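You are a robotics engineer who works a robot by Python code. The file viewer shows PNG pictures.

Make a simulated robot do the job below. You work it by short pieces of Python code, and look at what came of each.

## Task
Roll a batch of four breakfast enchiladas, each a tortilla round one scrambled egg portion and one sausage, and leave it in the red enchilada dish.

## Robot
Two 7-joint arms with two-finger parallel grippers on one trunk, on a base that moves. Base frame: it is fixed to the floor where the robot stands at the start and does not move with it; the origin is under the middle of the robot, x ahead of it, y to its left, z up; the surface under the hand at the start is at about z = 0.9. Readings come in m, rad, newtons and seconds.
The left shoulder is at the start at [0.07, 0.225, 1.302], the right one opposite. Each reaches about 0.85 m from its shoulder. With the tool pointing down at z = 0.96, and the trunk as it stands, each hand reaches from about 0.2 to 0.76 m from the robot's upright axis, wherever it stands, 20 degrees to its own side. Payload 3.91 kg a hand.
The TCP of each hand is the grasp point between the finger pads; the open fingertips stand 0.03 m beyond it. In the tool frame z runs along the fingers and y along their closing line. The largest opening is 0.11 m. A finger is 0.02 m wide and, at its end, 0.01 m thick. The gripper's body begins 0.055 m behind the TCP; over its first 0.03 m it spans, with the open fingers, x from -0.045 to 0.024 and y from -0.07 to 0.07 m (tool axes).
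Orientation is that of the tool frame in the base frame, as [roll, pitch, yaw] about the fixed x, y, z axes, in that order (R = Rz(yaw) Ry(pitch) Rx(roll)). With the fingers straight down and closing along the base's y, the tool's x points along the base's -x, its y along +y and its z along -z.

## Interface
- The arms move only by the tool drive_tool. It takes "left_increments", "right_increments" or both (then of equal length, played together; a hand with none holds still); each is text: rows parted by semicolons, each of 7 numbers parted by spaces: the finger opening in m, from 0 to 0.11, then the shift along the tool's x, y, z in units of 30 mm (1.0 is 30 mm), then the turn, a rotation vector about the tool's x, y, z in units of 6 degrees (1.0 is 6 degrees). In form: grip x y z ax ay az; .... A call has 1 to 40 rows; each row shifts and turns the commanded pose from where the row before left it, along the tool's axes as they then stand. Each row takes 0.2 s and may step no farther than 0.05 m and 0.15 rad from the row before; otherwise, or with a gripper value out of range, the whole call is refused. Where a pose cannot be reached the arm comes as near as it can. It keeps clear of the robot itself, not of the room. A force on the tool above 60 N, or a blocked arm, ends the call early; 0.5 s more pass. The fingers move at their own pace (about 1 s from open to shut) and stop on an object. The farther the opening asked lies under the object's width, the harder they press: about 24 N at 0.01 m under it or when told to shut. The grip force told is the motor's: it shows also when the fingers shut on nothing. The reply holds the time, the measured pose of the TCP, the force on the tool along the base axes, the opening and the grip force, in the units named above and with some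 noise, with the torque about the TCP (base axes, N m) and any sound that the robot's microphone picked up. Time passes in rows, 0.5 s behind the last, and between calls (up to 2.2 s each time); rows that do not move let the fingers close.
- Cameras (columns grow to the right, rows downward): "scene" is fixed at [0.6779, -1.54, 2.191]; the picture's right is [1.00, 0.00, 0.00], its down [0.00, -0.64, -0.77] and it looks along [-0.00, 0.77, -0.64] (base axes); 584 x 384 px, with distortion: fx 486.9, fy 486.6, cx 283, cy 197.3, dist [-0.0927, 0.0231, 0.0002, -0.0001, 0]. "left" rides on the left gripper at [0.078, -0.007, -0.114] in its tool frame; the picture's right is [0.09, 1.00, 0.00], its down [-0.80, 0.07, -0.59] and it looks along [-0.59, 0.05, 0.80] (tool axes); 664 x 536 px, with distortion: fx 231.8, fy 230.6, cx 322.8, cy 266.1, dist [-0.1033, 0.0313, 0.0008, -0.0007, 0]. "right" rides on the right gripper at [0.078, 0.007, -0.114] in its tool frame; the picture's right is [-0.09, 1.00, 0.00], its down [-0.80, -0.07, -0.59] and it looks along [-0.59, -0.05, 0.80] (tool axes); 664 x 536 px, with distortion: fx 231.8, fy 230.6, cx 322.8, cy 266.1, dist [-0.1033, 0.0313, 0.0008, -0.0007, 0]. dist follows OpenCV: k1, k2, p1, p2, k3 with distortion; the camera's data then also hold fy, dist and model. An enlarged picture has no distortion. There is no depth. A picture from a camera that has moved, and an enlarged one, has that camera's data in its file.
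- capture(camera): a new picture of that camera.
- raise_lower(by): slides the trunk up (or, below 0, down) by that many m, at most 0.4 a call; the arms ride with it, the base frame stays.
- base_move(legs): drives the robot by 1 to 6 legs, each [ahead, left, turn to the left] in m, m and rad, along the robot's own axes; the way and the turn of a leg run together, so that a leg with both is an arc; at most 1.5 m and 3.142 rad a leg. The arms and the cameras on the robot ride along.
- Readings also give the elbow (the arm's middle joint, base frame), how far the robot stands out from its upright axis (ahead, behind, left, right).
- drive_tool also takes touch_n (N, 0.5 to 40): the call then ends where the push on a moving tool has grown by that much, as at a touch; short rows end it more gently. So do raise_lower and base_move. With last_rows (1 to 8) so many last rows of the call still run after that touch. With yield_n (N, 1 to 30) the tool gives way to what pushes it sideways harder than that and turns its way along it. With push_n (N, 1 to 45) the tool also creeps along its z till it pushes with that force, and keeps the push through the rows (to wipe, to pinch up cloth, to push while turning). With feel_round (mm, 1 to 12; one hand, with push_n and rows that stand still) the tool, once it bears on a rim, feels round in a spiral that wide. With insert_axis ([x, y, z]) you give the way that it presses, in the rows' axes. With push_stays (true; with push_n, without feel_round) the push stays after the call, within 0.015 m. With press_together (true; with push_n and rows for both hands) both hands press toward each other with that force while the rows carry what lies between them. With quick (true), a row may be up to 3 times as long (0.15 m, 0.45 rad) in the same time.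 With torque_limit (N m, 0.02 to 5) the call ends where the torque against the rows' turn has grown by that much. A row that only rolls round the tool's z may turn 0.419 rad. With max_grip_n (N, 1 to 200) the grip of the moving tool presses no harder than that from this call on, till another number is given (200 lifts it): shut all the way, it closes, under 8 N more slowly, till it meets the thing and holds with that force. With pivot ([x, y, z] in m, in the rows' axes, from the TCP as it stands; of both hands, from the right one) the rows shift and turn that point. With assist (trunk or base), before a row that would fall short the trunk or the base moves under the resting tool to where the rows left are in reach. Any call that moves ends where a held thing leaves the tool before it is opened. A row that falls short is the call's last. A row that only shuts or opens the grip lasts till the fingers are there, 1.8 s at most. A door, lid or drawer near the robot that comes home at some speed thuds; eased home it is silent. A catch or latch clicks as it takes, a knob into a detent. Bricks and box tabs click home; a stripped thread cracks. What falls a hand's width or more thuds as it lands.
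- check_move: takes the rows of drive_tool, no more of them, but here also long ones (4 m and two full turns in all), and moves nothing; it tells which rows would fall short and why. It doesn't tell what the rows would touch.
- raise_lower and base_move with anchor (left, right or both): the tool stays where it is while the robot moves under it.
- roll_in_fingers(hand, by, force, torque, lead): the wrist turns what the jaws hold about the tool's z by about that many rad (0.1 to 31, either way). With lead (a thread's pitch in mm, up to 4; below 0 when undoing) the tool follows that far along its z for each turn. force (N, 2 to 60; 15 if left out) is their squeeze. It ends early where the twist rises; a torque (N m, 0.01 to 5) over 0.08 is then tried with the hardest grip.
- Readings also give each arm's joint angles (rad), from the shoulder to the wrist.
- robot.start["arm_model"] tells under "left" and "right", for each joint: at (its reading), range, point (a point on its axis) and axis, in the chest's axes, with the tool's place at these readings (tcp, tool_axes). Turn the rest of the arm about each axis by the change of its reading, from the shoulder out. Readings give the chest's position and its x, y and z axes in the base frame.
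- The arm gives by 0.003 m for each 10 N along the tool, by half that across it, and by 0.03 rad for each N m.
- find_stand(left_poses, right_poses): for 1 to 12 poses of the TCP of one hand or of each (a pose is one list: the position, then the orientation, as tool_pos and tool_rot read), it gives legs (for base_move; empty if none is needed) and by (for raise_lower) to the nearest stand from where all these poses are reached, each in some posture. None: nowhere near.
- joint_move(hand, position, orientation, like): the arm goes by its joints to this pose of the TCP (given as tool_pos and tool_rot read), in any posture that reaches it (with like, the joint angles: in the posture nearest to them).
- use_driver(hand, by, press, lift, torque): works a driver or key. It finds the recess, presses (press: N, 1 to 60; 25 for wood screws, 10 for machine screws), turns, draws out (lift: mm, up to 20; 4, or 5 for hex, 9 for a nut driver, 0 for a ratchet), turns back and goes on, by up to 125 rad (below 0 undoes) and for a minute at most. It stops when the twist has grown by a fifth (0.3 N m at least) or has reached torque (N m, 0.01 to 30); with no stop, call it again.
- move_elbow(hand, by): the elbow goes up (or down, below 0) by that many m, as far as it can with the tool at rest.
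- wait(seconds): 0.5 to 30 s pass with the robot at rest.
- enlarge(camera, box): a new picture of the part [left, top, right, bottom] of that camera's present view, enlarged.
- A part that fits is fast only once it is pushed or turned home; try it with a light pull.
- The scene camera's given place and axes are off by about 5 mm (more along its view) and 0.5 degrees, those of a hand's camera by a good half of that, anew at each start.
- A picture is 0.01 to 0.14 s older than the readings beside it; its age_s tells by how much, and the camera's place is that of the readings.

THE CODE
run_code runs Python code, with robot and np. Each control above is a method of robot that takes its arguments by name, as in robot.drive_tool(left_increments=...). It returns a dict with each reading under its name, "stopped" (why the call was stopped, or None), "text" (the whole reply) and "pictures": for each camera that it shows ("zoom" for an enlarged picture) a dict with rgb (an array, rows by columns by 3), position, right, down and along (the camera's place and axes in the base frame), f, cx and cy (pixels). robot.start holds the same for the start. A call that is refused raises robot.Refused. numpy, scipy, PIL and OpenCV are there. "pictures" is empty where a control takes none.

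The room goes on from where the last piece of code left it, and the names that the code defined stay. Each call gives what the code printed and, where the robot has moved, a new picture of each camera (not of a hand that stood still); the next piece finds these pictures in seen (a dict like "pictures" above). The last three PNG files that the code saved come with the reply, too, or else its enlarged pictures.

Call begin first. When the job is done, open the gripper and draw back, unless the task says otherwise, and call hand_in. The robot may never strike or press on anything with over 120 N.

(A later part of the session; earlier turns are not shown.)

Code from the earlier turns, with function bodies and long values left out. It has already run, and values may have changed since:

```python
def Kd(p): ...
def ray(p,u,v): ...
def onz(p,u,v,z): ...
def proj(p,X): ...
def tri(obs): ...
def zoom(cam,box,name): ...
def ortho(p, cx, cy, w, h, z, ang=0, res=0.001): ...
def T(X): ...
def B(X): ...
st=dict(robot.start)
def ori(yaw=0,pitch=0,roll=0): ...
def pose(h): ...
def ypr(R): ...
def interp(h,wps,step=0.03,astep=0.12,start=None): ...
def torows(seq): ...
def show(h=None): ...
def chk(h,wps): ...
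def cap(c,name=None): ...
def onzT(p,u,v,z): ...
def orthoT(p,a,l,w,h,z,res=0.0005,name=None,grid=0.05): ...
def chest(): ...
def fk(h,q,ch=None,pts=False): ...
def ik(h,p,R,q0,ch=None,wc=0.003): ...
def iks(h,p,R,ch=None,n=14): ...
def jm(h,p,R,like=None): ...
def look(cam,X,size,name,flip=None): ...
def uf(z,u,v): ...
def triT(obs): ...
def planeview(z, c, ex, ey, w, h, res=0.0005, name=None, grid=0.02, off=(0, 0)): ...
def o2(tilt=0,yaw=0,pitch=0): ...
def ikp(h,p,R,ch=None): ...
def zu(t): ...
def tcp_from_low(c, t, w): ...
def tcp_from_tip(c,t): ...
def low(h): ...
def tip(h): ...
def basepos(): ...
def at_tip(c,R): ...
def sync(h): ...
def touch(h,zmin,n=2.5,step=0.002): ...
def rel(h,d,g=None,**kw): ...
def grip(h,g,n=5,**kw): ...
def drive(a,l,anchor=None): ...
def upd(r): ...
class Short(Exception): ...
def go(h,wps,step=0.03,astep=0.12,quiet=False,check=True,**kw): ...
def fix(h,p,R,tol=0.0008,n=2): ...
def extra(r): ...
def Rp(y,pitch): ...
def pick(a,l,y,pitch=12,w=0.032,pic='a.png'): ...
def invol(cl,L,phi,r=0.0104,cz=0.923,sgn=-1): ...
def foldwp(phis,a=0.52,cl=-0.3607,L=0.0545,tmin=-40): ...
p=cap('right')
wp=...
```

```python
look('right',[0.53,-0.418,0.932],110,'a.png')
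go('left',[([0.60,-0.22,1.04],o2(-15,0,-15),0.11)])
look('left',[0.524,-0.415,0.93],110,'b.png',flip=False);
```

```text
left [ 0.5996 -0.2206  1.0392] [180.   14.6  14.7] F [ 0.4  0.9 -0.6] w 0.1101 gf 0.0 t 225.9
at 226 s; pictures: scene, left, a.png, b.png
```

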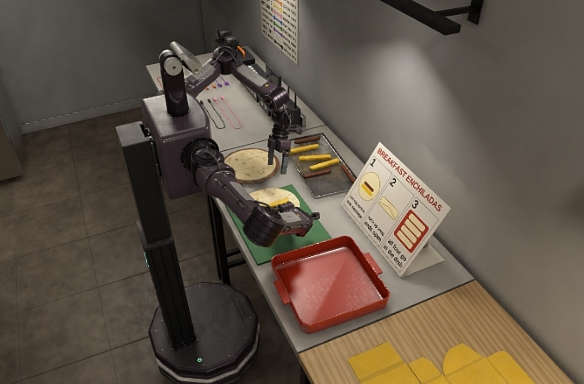

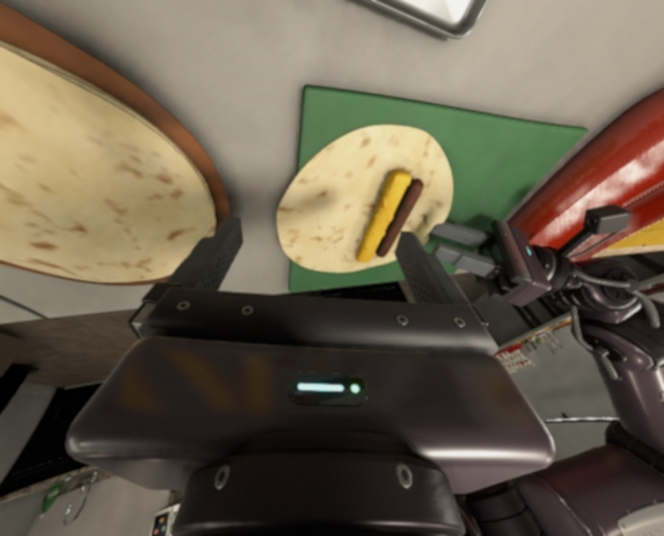

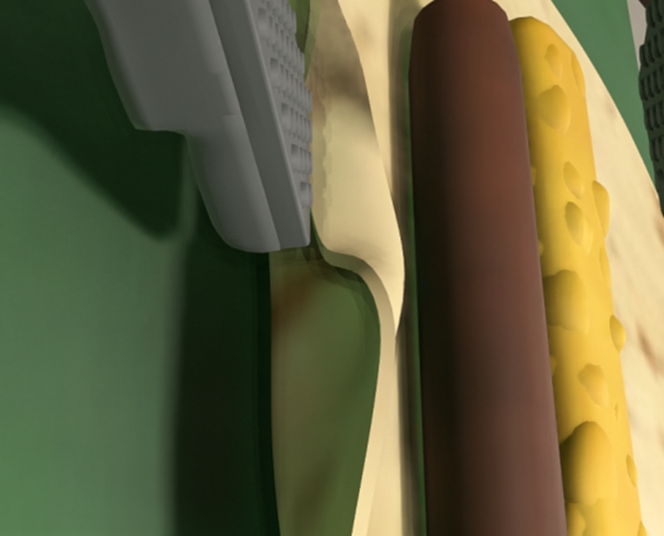

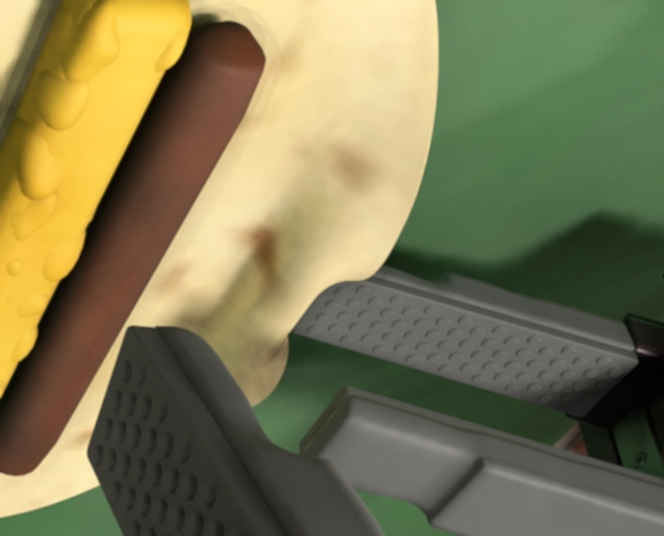

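```python
wp=[(tcp_from_low([0.521,l,z],t,0.04),o2(t)) for l,z,t in [(-0.417,0.935,67),(-0.414,0.938,72),(-0.409,0.939,74)]]
go('right',wp,step=0.003,astep=0.05);print(low('right'),T(st['right_elbow']))
look('right',[0.53,-0.41,0.938],130,'a.png')
look('left',[0.524,-0.41,0.935],110,'b.png',flip=False);
```

```text
right [ 0.5209 -0.4316  0.9646] [-179.9   -0.2  -73.7] F [ 0.4 -0.9 -0.4] w 0.0399 gf 0.1 t 227.6
[ 0.521  -0.4084  0.937 ] [ 0.3256 -0.7808  1.2734]
at 228 s; pictures: scene, right, a.png, b.png
```

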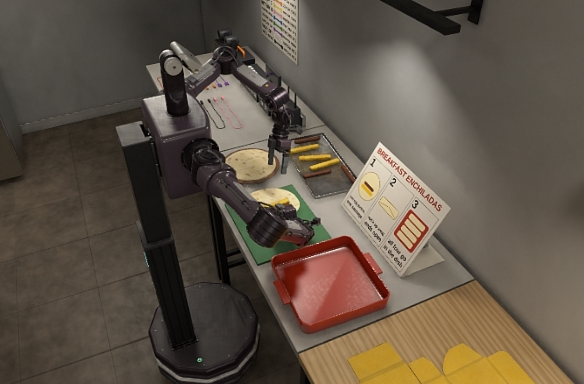

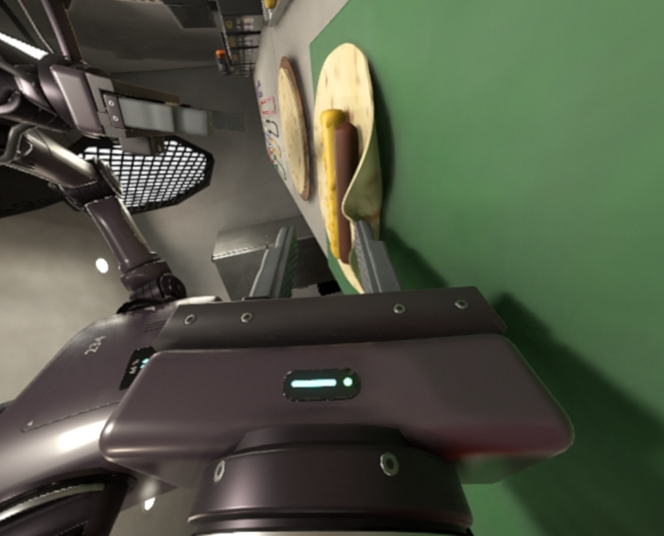

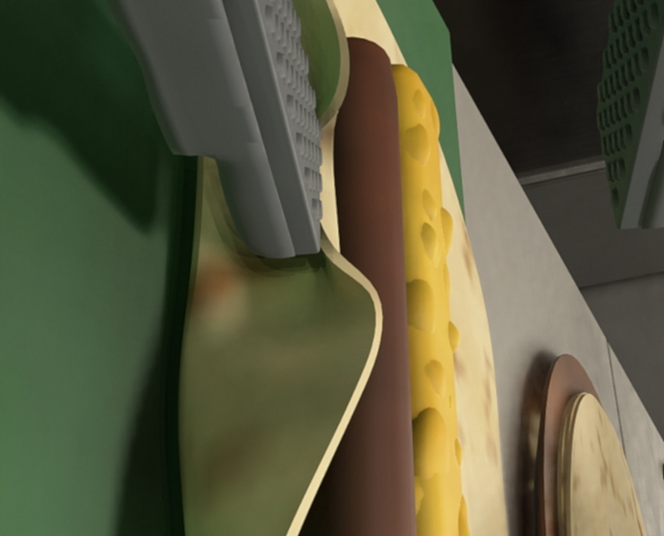

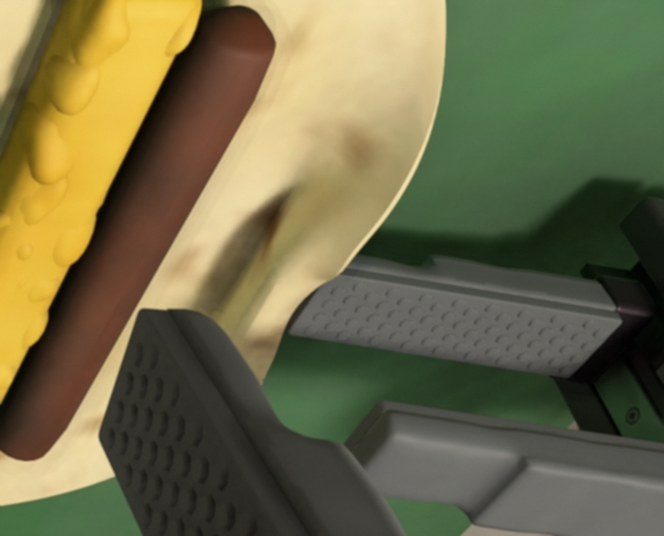

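```python
wp=[(tcp_from_low([a,l,z],t,0.04),o2(t)) for a,l,z,t in [(0.531,-0.410,0.937,72),(0.511,-0.411,0.935,70),(0.531,-0.412,0.933,68),(0.511,-0.412,0.931,66),(0.521,-0.412,0.930,65)]]
go('right',wp,step=0.007,astep=0.05);print(low('right'))
look('right',[0.53,-0.41,0.935],130,'a.png')
look('left',[0.524,-0.41,0.935],110,'b.png',flip=False);
```

```text
right [ 0.5216 -0.4313  0.9588] [-179.9   -0.3  -64.9] F [0.2 0.7 0.3] w 0.0399 gf 0.0 t 230.7
[ 0.5217 -0.4126  0.928 ]
at 231 s; pictures: scene, right, a.png, b.png
```

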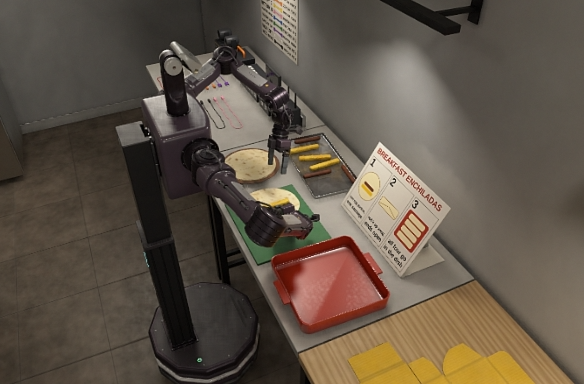

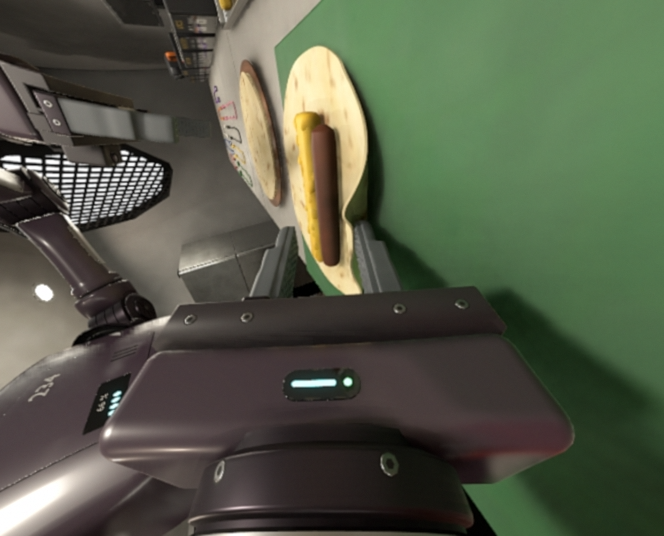

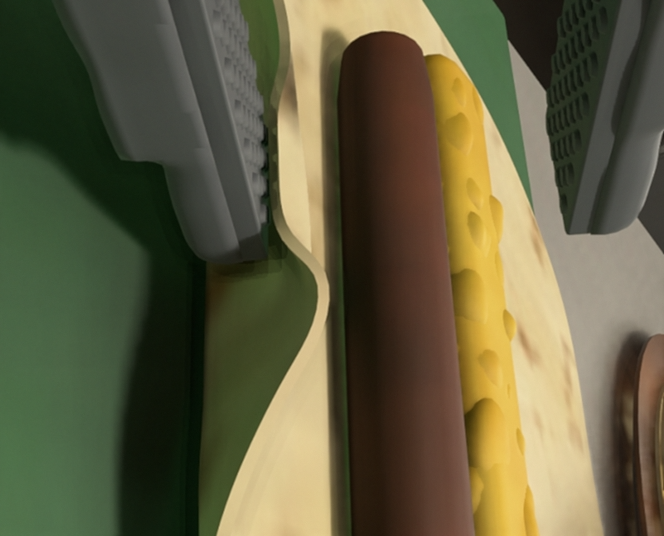

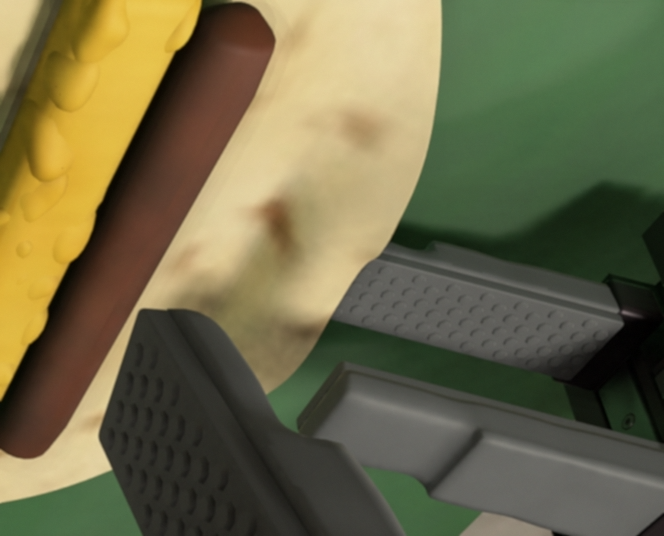

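```python
wp=[(tcp_from_low([a,l,z],t,0.04),o2(t)) for a,l,z,t in [(0.531,-0.411,0.930,65),(0.511,-0.410,0.930,65),(0.531,-0.409,0.930,65),(0.511,-0.409,0.929,65),(0.531,-0.409,0.929,65),(0.511,-0.409,0.929,65),(0.522,-0.409,0.929,65)]]
go('right',wp,step=0.007,astep=0.05);print(low('right'))
look('right',[0.53,-0.41,0.935],130,'a.png')
look('left',[0.524,-0.41,0.935],110,'b.png',flip=False);
```

```text
right [ 0.5221 -0.4281  0.9573] [180.   -0.3 -65. ] F [ 0.1 -0.7  1. ] w 0.0399 gf 0.0 t 235.0
[ 0.5223 -0.4094  0.9265]
at 235 s; pictures: scene, right, a.png, b.png
```

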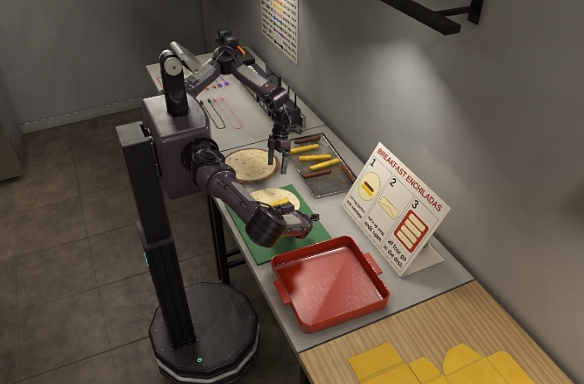

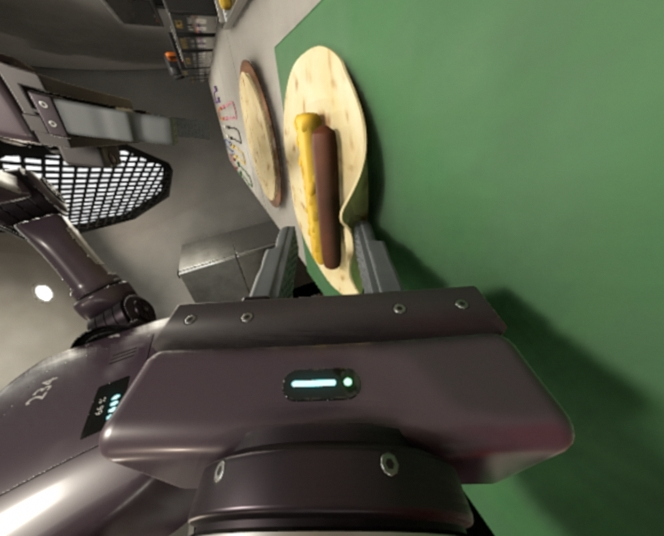

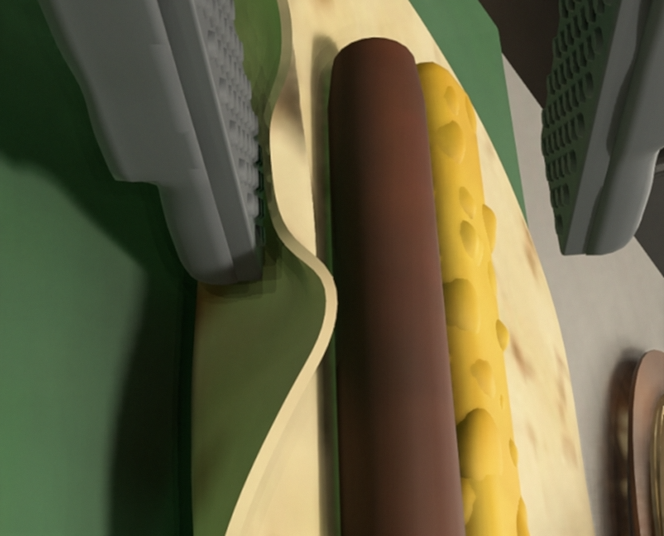

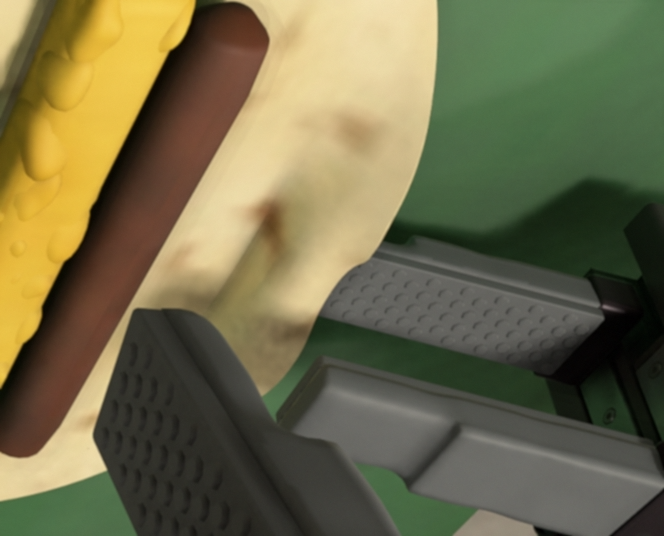

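```python
wp=[(tcp_from_low([0.522,-0.409,0.930+0.005*(0.04-w)/0.03],63,w),o2(63),w) for w in [0.034,0.028,0.022,0.016,0.01]]+[(None,None,0.01,2)]
go('right',wp)
go('right',[(tcp_from_low([0.522,-0.409,0.936],63,0.002),o2(63),0.0),(None,None,0.0,5)],max_grip_n=10)
look('right',[0.53,-0.41,0.935],130,'a.png')
go('right',[(tcp_from_tip([0.522,-0.421,0.928],50),o2(50))],step=0.003,astep=0.04)
look('right',[0.53,-0.42,0.928],130,'c.png')
go('left',[([0.55,-0.31,1.03],o2(0),0.065)])
p=cap('left');orthoT(p,0.53,-0.33,0.3,0.28,0.9135,0.0004,'b.png',grid=0.02);
```

```text
right [ 0.521  -0.4333  0.9517] [179.9   0.1 -63. ] F [ 0.1 -0.5 -0.6] w 0.012 gf 0.0 t 236.9
right [ 0.5213 -0.4353  0.9488] [179.9  -0.1 -63.1] F [-0.3 -0.3  0.7] w 0.002 gf 10.2 t 238.4
right [ 0.5212 -0.4455  0.9467] [179.8  -0.2 -50.2] F [-0.2  0.5 -0.2] w 0.002 gf 9.8 t 240.0
left [ 0.5507 -0.3102  1.0301] [179.8  -0.4  -0.2] F [-0.3 -0.1 -0.1] w 0.0949 gf 0.0 t 241.5
at 242 s; pictures: scene, right, left, a.png, c.png, b.png
```

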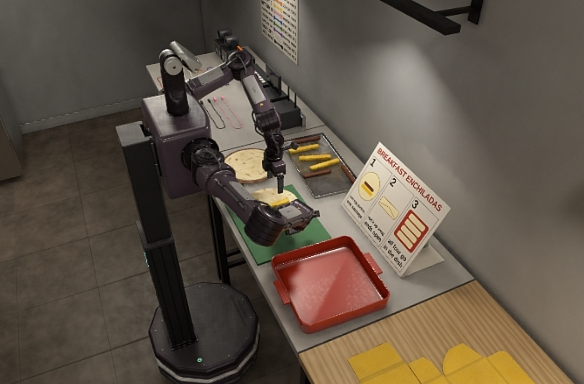

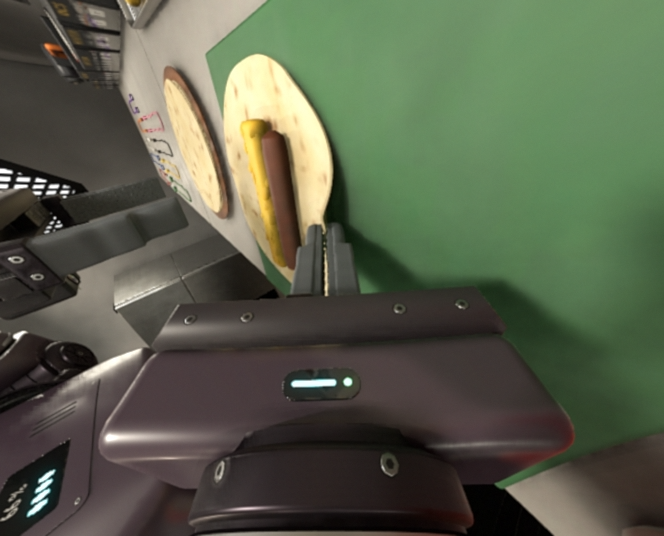

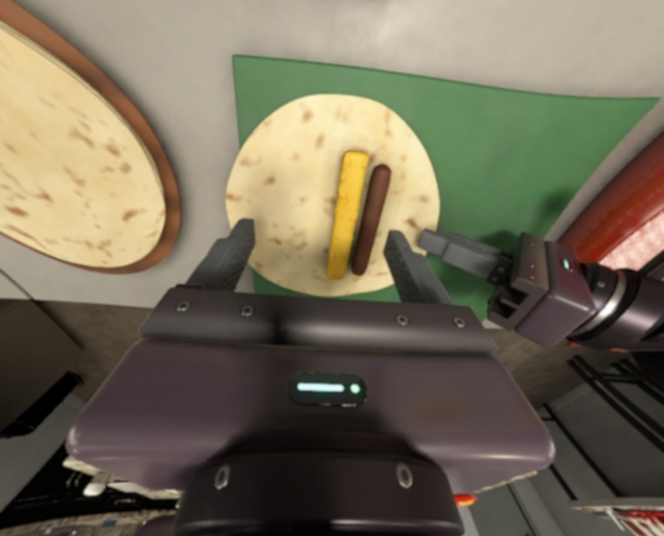

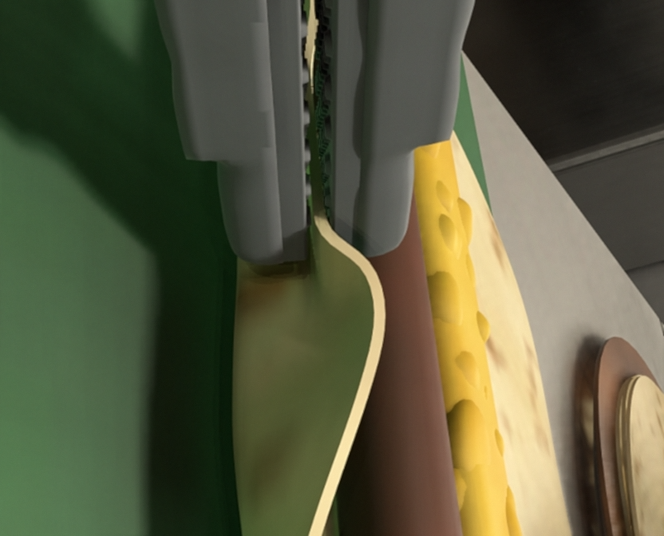

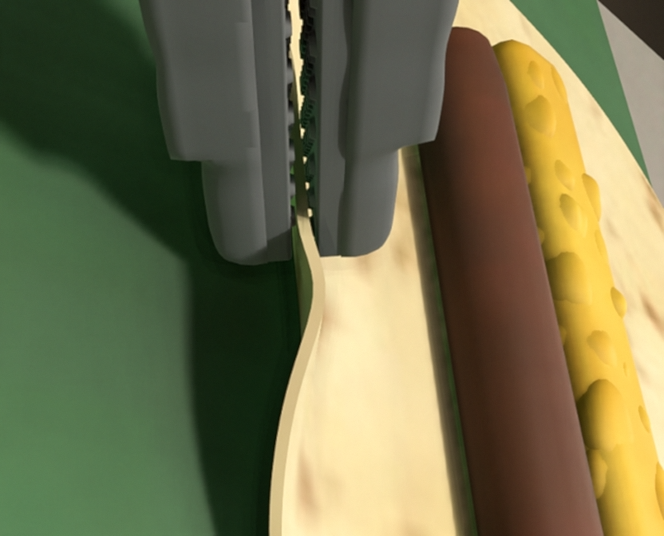

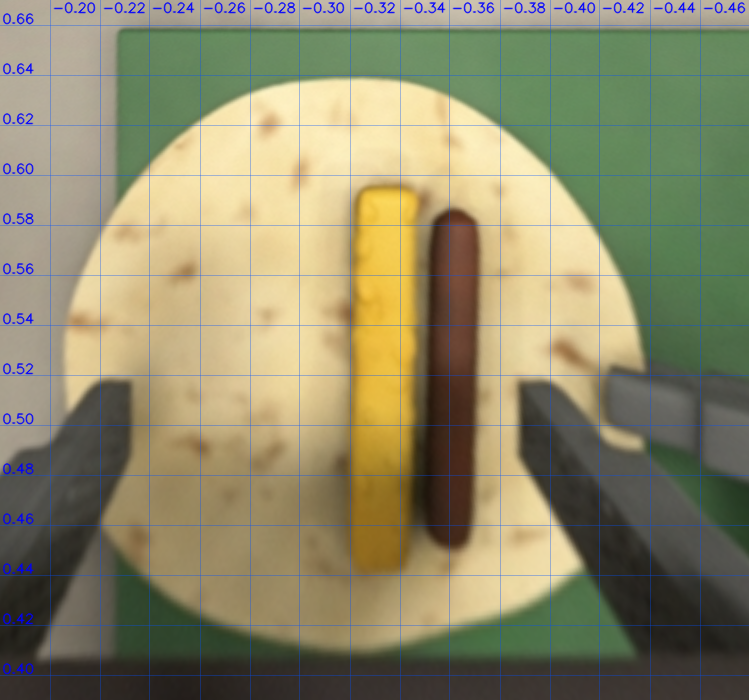

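```python
R=o2(0,-1)
go('left',[([0.522,-0.3445,0.98],R,0.062),(None,None,None,5)],max_grip_n=200)
fix('left',[0.522,-0.3445,0.962],R,n=1)
go('left',[([0.522,-0.3445,0.9465],R)],step=0.003,touch_n=3)
grip('left',0.0,10,max_grip_n=5)
rel('left',[0,0,0.012],step=0.004)
look('right',[0.524,-0.345,0.93],220,'a.png');
```

```text
left [ 0.5239 -0.3462  0.9816] [178.6  -0.1  -0.3] F [ 0.1 -0.4  0. ] w 0.062 gf 0.1 t 245.0
left [ 0.5209 -0.3446  0.9451] [179.1   0.1  -0.3] F [-0.   0.2  0.2] w 0.062 gf 0.1 t 248.5
left [ 0.5206 -0.3449  0.9449] [179.1  -0.2  -0. ] F [-0.2 -0.4 -1.4] w 0.0458 gf 6.2 t 255.4
left [ 0.521  -0.3442  0.9563] [179.1  -0.2  -0. ] F [ 0.5  0.3 -0.6] w 0.0458 gf 5.9 t 256.7
at 257 s; pictures: scene, left, a.png
```

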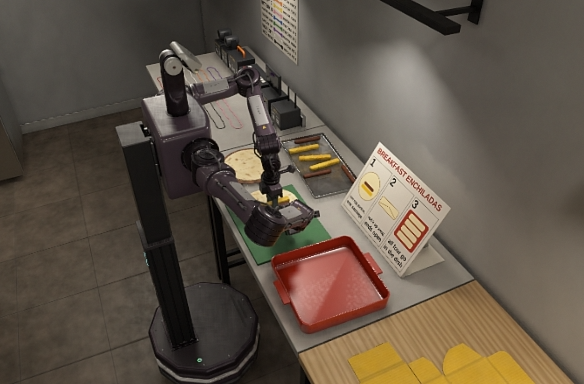

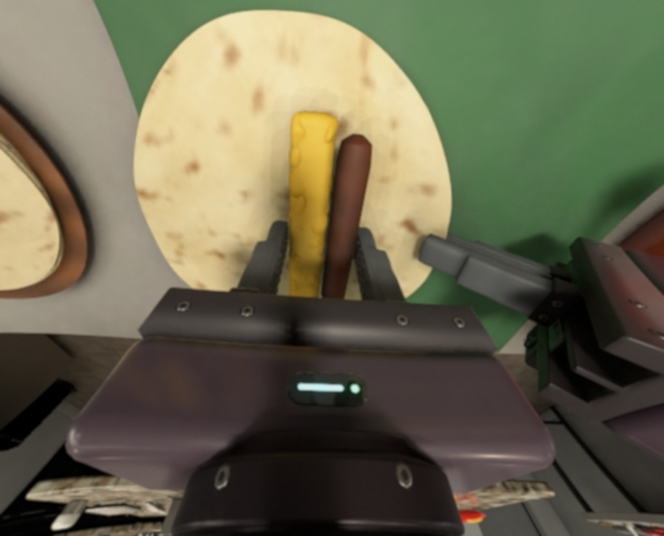

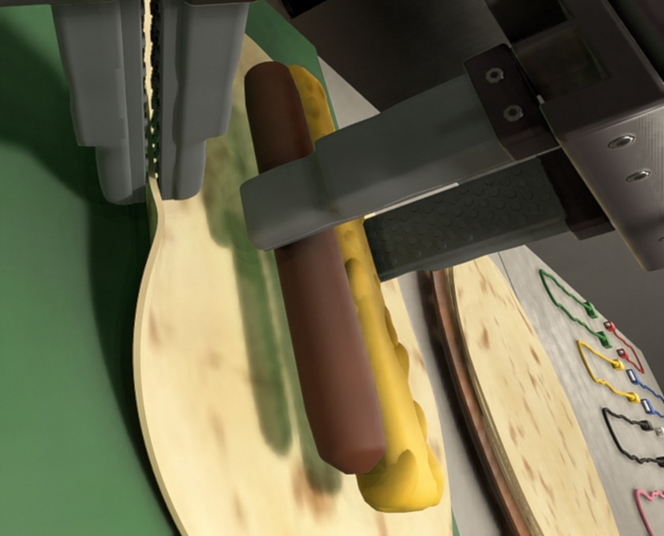

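```python
R=o2(0,0)
go('left',[([0.523,-0.291,0.957],R)],step=0.01)
fix('left',[0.523,-0.291,0.952],R,n=1)
go('left',[([0.523,-0.291,0.9452],R)],step=0.002,touch_n=3)
grip('left',0.06,4,max_grip_n=200)
rel('left',[0,0,0.04],step=0.008)
go('left',[(tcp_from_low([0.526,-0.19,0.96],-30,0.06),o2(-30)),(tcp_from_low([0.526,-0.192,0.925],-48,0.06),o2(-48))],step=0.015)
fix('left',tcp_from_low([0.526,-0.193,0.914],-48,0.06),o2(-48),n=1);print(low('left'))
look('left',[0.53,-0.23,0.92],260,'a.png',flip=False);
```

```text
left [ 0.5212 -0.2901  0.9552] [180.    0.1  -0.1] F [-0.2 -0.4 -1.3] w 0.0458 gf 6.7 t 261.0
left [ 0.5234 -0.2894  0.9445] [-179.8   -0.3    0. ] F [ 0.3 -0.5  1.2] w 0.0458 gf 5.9 t 264.6
left [ 0.5229 -0.2895  0.9449] [-179.8   -0.2   -0.1] F [ 0.   0.3 -0.4] w 0.0597 gf 0.1 t 266.0
left [ 0.5242 -0.291   0.984 ] [-179.8   -0.2   -0.1] F [0.2 0.  0.3] w 0.0597 gf 0.0 t 267.4
left [ 0.5268 -0.19    0.967 ] [-179.9   -0.3   48.3] F [ 0.  -0.4  0.6] w 0.0597 gf 0.1 t 270.4
[ 0.5262 -0.1938  0.9136]
at 272 s; pictures: scene, left, a.png
```

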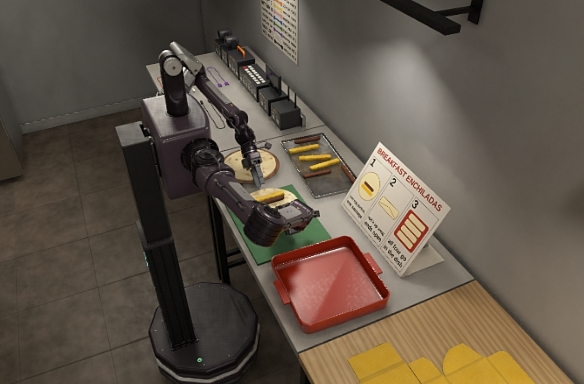

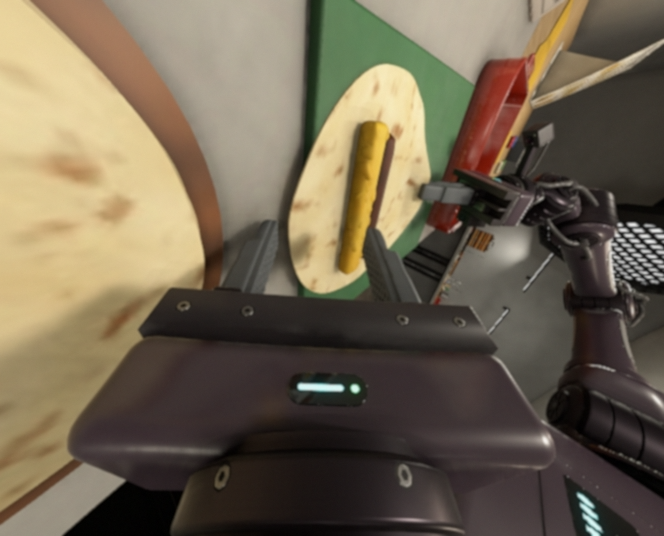

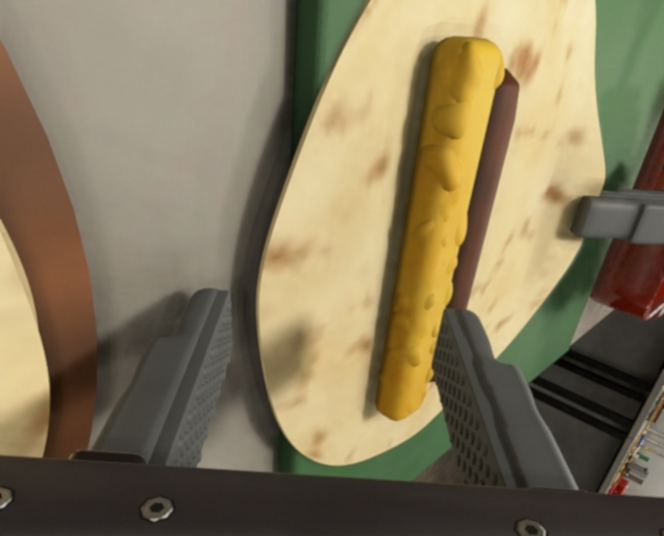

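```python
def LW(pts,a=0.526,w=0.06): return [(tcp_from_low([a,l,z],t,w),o2(t)) for l,z,t in pts]
go('left',LW([(-0.196,0.911,-40)]),step=0.004,astep=0.05)
touch('left',0.92,2,0.001);c=low('left');print(c)
z0=c[2]+0.0008
go('left',LW([(-0.196,z0,-40),(-0.212,z0,-40),(-0.216,z0+0.003,-42)]),step=0.002);print(low('left'))
look('left',[0.53,-0.22,0.915],160,'a.png',flip=False)
go('left',LW([(-0.218,0.915,-48),(-0.220,0.922,-55),(-0.223,0.930,-58),(-0.228,0.937,-58)]),step=0.003,astep=0.04);print(low('left'))
look('left',[0.53,-0.235,0.93],200,'b.png',flip=False);
```

```text
left [ 0.5251 -0.1993  0.9552] [-179.8    0.3   40.1] F [ 0.1 -0.4  0.5] w 0.0597 gf 0.0 t 273.1
touch: stopped in row 8 ( []
left [ 0.5254 -0.1999  0.9493] [-179.9    0.2   40.2] F [ 0.4 -0.9  0.7] w 0.0596 gf 0.1 t 275.7
[ 0.5253 -0.1965  0.9072]
left [ 0.5258 -0.2177  0.9513] [-179.9   -0.    41.7] F [0.4 0.  0.1] w 0.0597 gf 0.1 t 278.2
[ 0.5258 -0.2154  0.909 ]
left [ 0.5258 -0.22    0.9774] [-179.9   -0.    57.6] F [ 0.2 -0.8  0.1] w 0.0597 gf 0.0 t 281.2
[ 0.5258 -0.2293  0.9361]
at 281 s; pictures: scene, left, a.png, b.png
```

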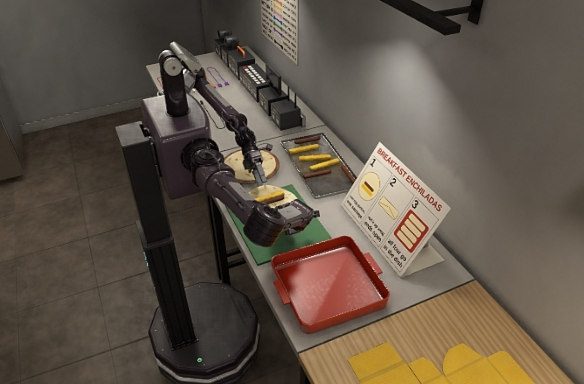

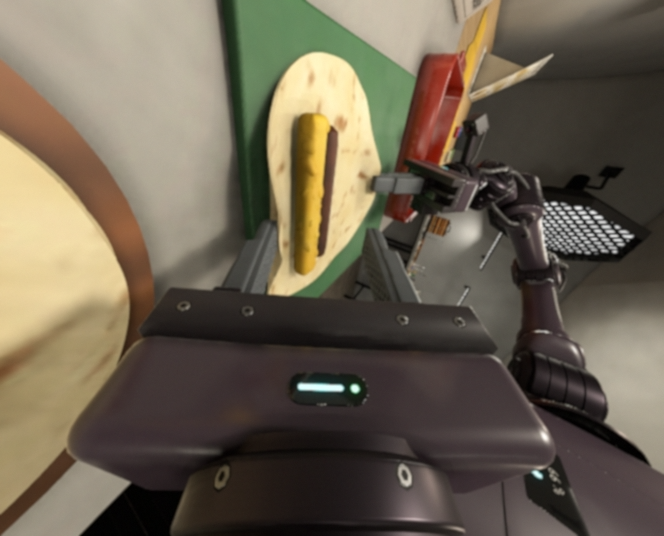

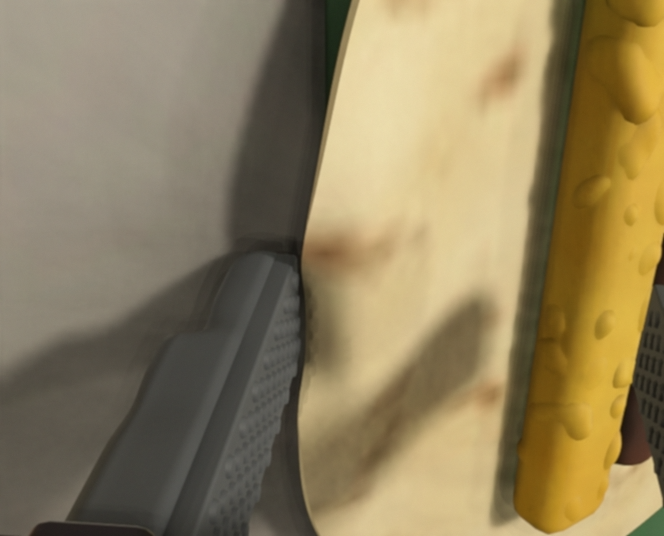

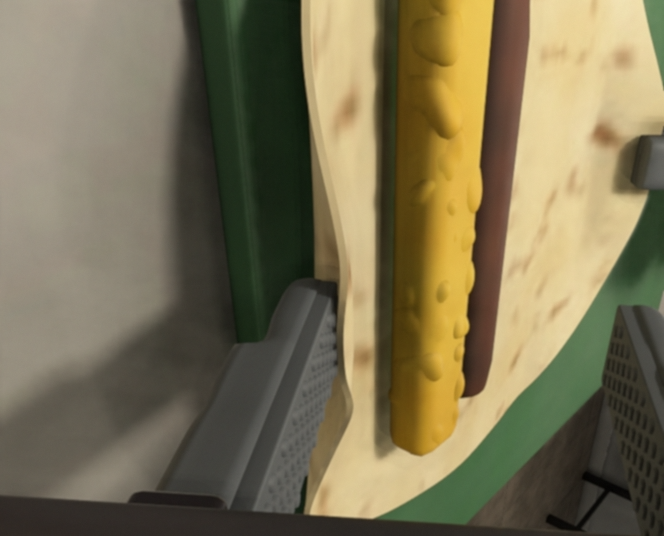

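```python
wp=[(tcp_from_low([a,l,z],t,0.06),o2(t)) for a,l,z,t in [(0.532,-0.232,0.938,-60),(0.520,-0.236,0.938,-60),(0.532,-0.240,0.938,-60),(0.520,-0.244,0.938,-60),(0.526,-0.25,0.938,-60)]]
go('left',wp,step=0.005,astep=0.04);print(low('left'))
look('left',[0.53,-0.255,0.935],200,'a.png',flip=False);look('right',[0.53,-0.26,0.935],130,'b.png');
```

```text
left [ 0.5244 -0.2399  0.9771] [-179.9   -0.1   59.9] F [-0.3  0.   0.2] w 0.0597 gf 0.1 t 284.4
[ 0.5245 -0.2509  0.9362]
at 284 s; pictures: scene, left, a.png, b.png
```

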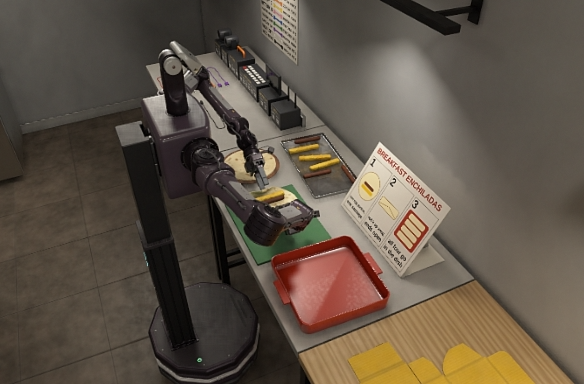

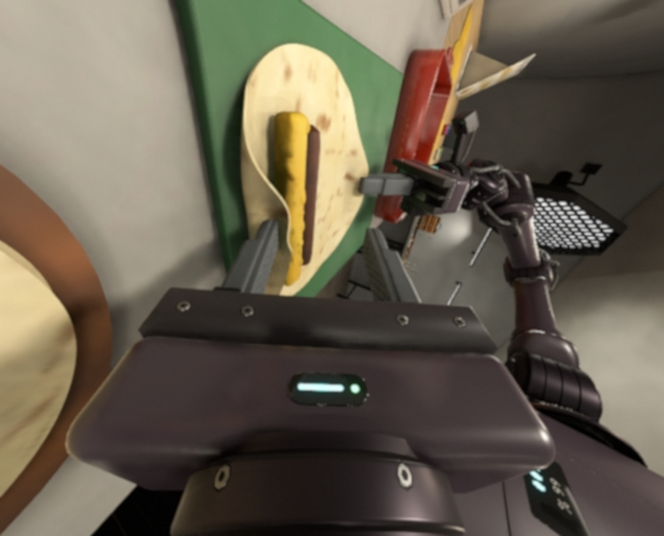

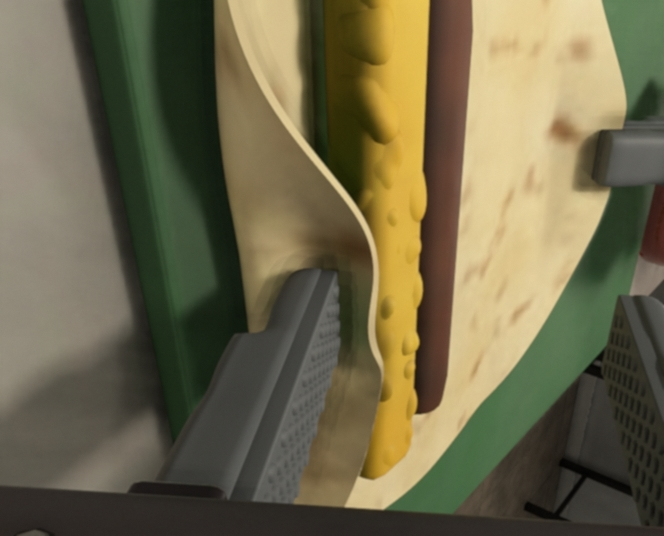

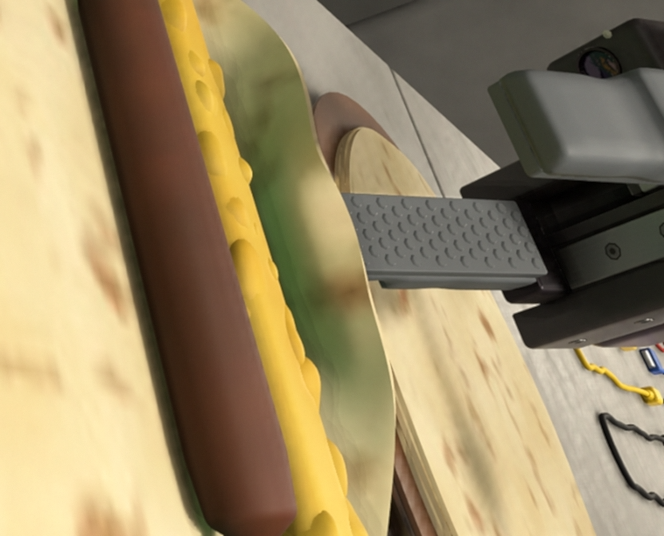

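```python
go('left',LW([(-0.260,0.941,-60),(-0.268,0.945,-60),(-0.278,0.947,-60)]),step=0.002,touch_n=3);print(low('left'))
look('left',[0.53,-0.28,0.935],200,'c.png',flip=False)
go('left',LW([(-0.292,0.946,-60)]),step=0.002,touch_n=3);print(low('left'))
look('left',[0.53,-0.29,0.935],200,'a.png',flip=False);look('right',[0.53,-0.29,0.935],150,'b.png');
```

```text
left [ 0.5248 -0.2687  0.9872] [-179.9   -0.1   59.9] F [-0.5  0.7  0. ] w 0.0597 gf 0.0 t 288.1
[ 0.5249 -0.2797  0.9463]
left [ 0.5271 -0.2815  0.9854] [-179.9   -0.1   59.9] F [-0.1 -0.1  0.2] w 0.0597 gf 0.1 t 291.8
[ 0.5272 -0.2925  0.9445]
at 292 s; pictures: scene, left, c.png, a.png, b.png
```

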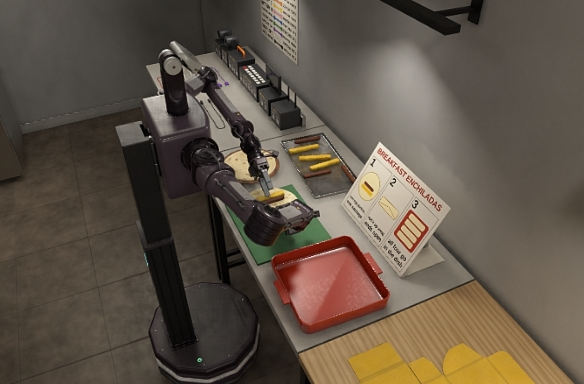

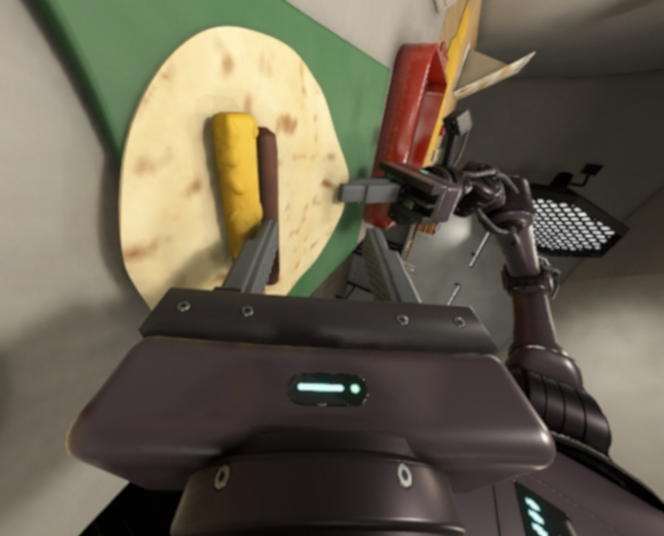

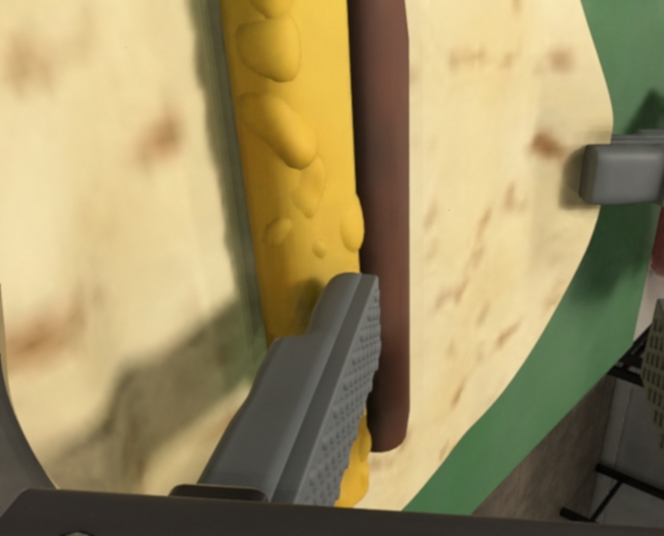

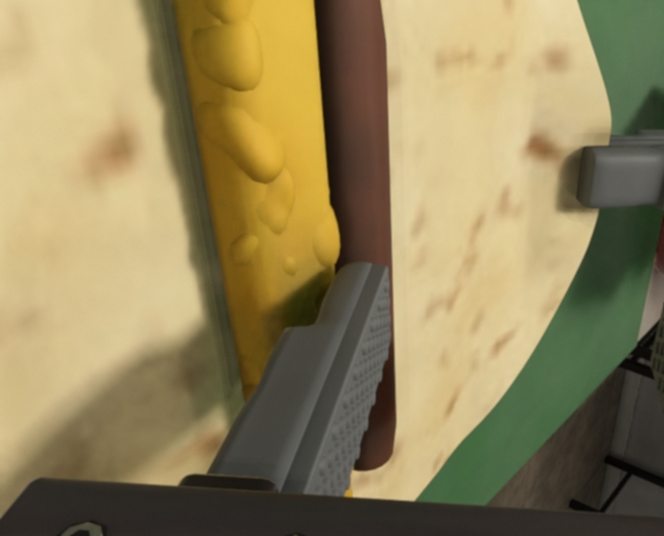

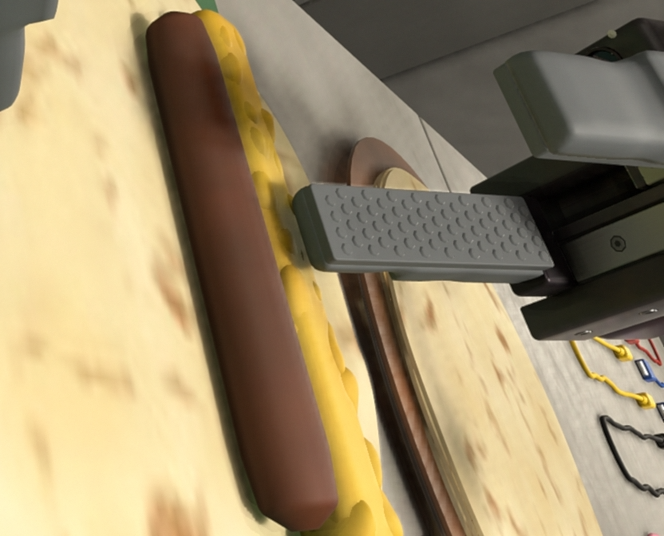

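```python
go('left',LW([(-0.28,0.96,-58),(-0.195,0.95,-45),(-0.194,0.916,-40)]),step=0.012,astep=0.08)
fix('left',tcp_from_low([0.526,-0.195,0.912],-40,0.06),o2(-40),n=1)
touch('left',0.92,2,0.001);c=low('left');print(c)
z0=c[2]+0.0008
go('left',LW([(-0.196,z0,-40),(-0.212,z0,-40),(-0.216,z0+0.003,-42)]),step=0.002);print(low('left'))
go('left',LW([(-0.218,0.915,-48),(-0.220,0.922,-55),(-0.223,0.930,-58),(-0.228,0.936,-58)]),step=0.003,astep=0.04);print(low('left'))
wp=[(tcp_from_low([a,l,z],t,0.06),o2(t)) for a,l,z,t in [(0.532,-0.232,0.936,-60),(0.520,-0.236,0.935,-60),(0.532,-0.239,0.934,-60),(0.520,-0.241,0.933,-60),(0.526,-0.242,0.933,-60)]]
go('left',wp,step=0.005,astep=0.04);print(low('left'))
look('left',[0.53,-0.245,0.935],200,'a.png',flip=False);look('right',[0.53,-0.25,0.935],130,'b.png');
```

```text
left [ 0.5258 -0.1989  0.9568] [179.9   0.1  40.1] F [0.1 0.6 0.2] w 0.0597 gf 0.0 t 294.6
touch: stopped in row 8 ( []
left [ 0.5276 -0.1986  0.9492] [179.9  -0.1  39.4] F [ 0.6 -0.5  0.8] w 0.0597 gf 0.1 t 298.9
[ 0.5277 -0.1945  0.9071]
left [ 0.5255 -0.22    0.9541] [-179.8   -0.2   42. ] F [-0.7 -0.   0.6] w 0.0599 gf 0.1 t 301.6
[ 0.5257 -0.2178  0.9118]
left [ 0.5259 -0.2186  0.9761] [-179.8   -0.2   58.1] F [-0.2 -0.5 -1.2] w 0.0599 gf 0.1 t 304.5
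[ 0.5261 -0.2283  0.9348]
left [ 0.5265 -0.2322  0.9732] [-179.8   -0.1   60. ] F [ 0.6 -0.2  0.5] w 0.0599 gf 0.1 t 307.4
[ 0.5266 -0.2431  0.9323]
at 307 s; pictures: scene, left, a.png, b.png
```

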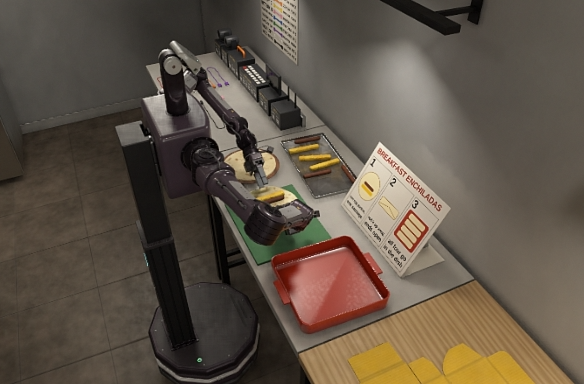

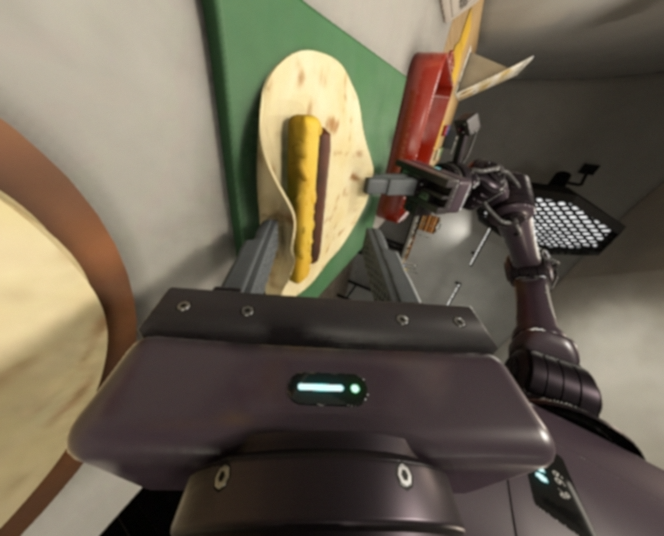

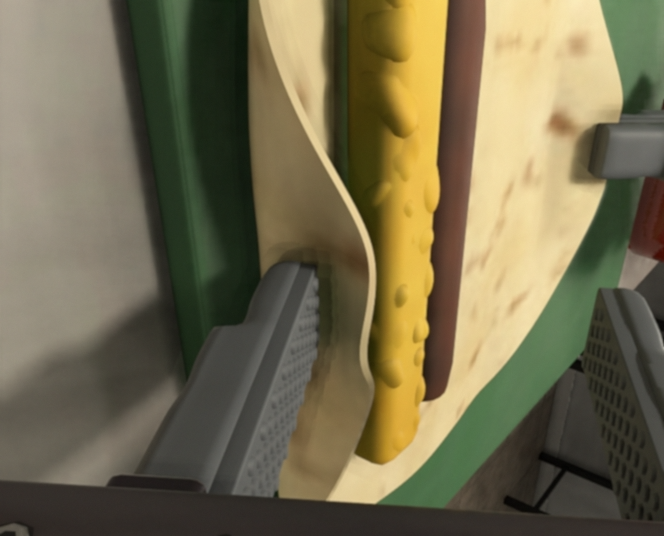

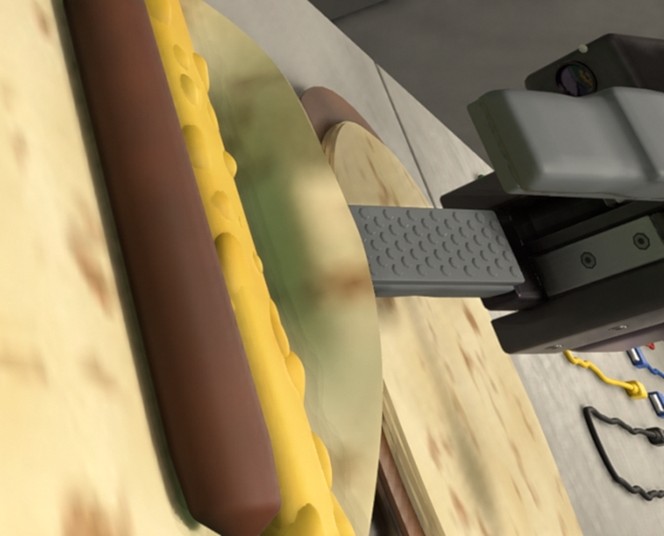

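```python
go('left',LW([(-0.240,0.934,-45)]),step=0.004,astep=0.05)
wp=[(tcp_from_low([0.526,-0.240,0.934],-45,w),o2(-45),w) for w in [0.052,0.044,0.036,0.028,0.021,0.015,0.01]]+[(None,None,0.01,3)]
go('left',wp)
look('left',[0.53,-0.245,0.935],160,'c.png',flip=False)
go('left',[(tcp_from_low([0.526,-0.240,0.934],-45,0.002),o2(-45),0.0),(None,None,0.0,5)],max_grip_n=10)
look('left',[0.53,-0.245,0.935],160,'a.png',flip=False);look('right',[0.53,-0.25,0.935],130,'b.png');
```

```text
left [ 0.5268 -0.239   0.9767] [-179.7   -0.3   45.4] F [0.4 0.7 0.4] w 0.0599 gf 0.0 t 309.1
left [ 0.5265 -0.2232  0.9585] [-179.8    0.    45.2] F [-0.4  0.5  0.1] w 0.0105 gf 0.0 t 311.2
left [ 0.5244 -0.2197  0.9565] [-179.9    0.1   45.2] F [-0.1  0.8  0.5] w 0.0021 gf 9.3 t 312.9
at 313 s; pictures: scene, left, c.png, a.png, b.png
```

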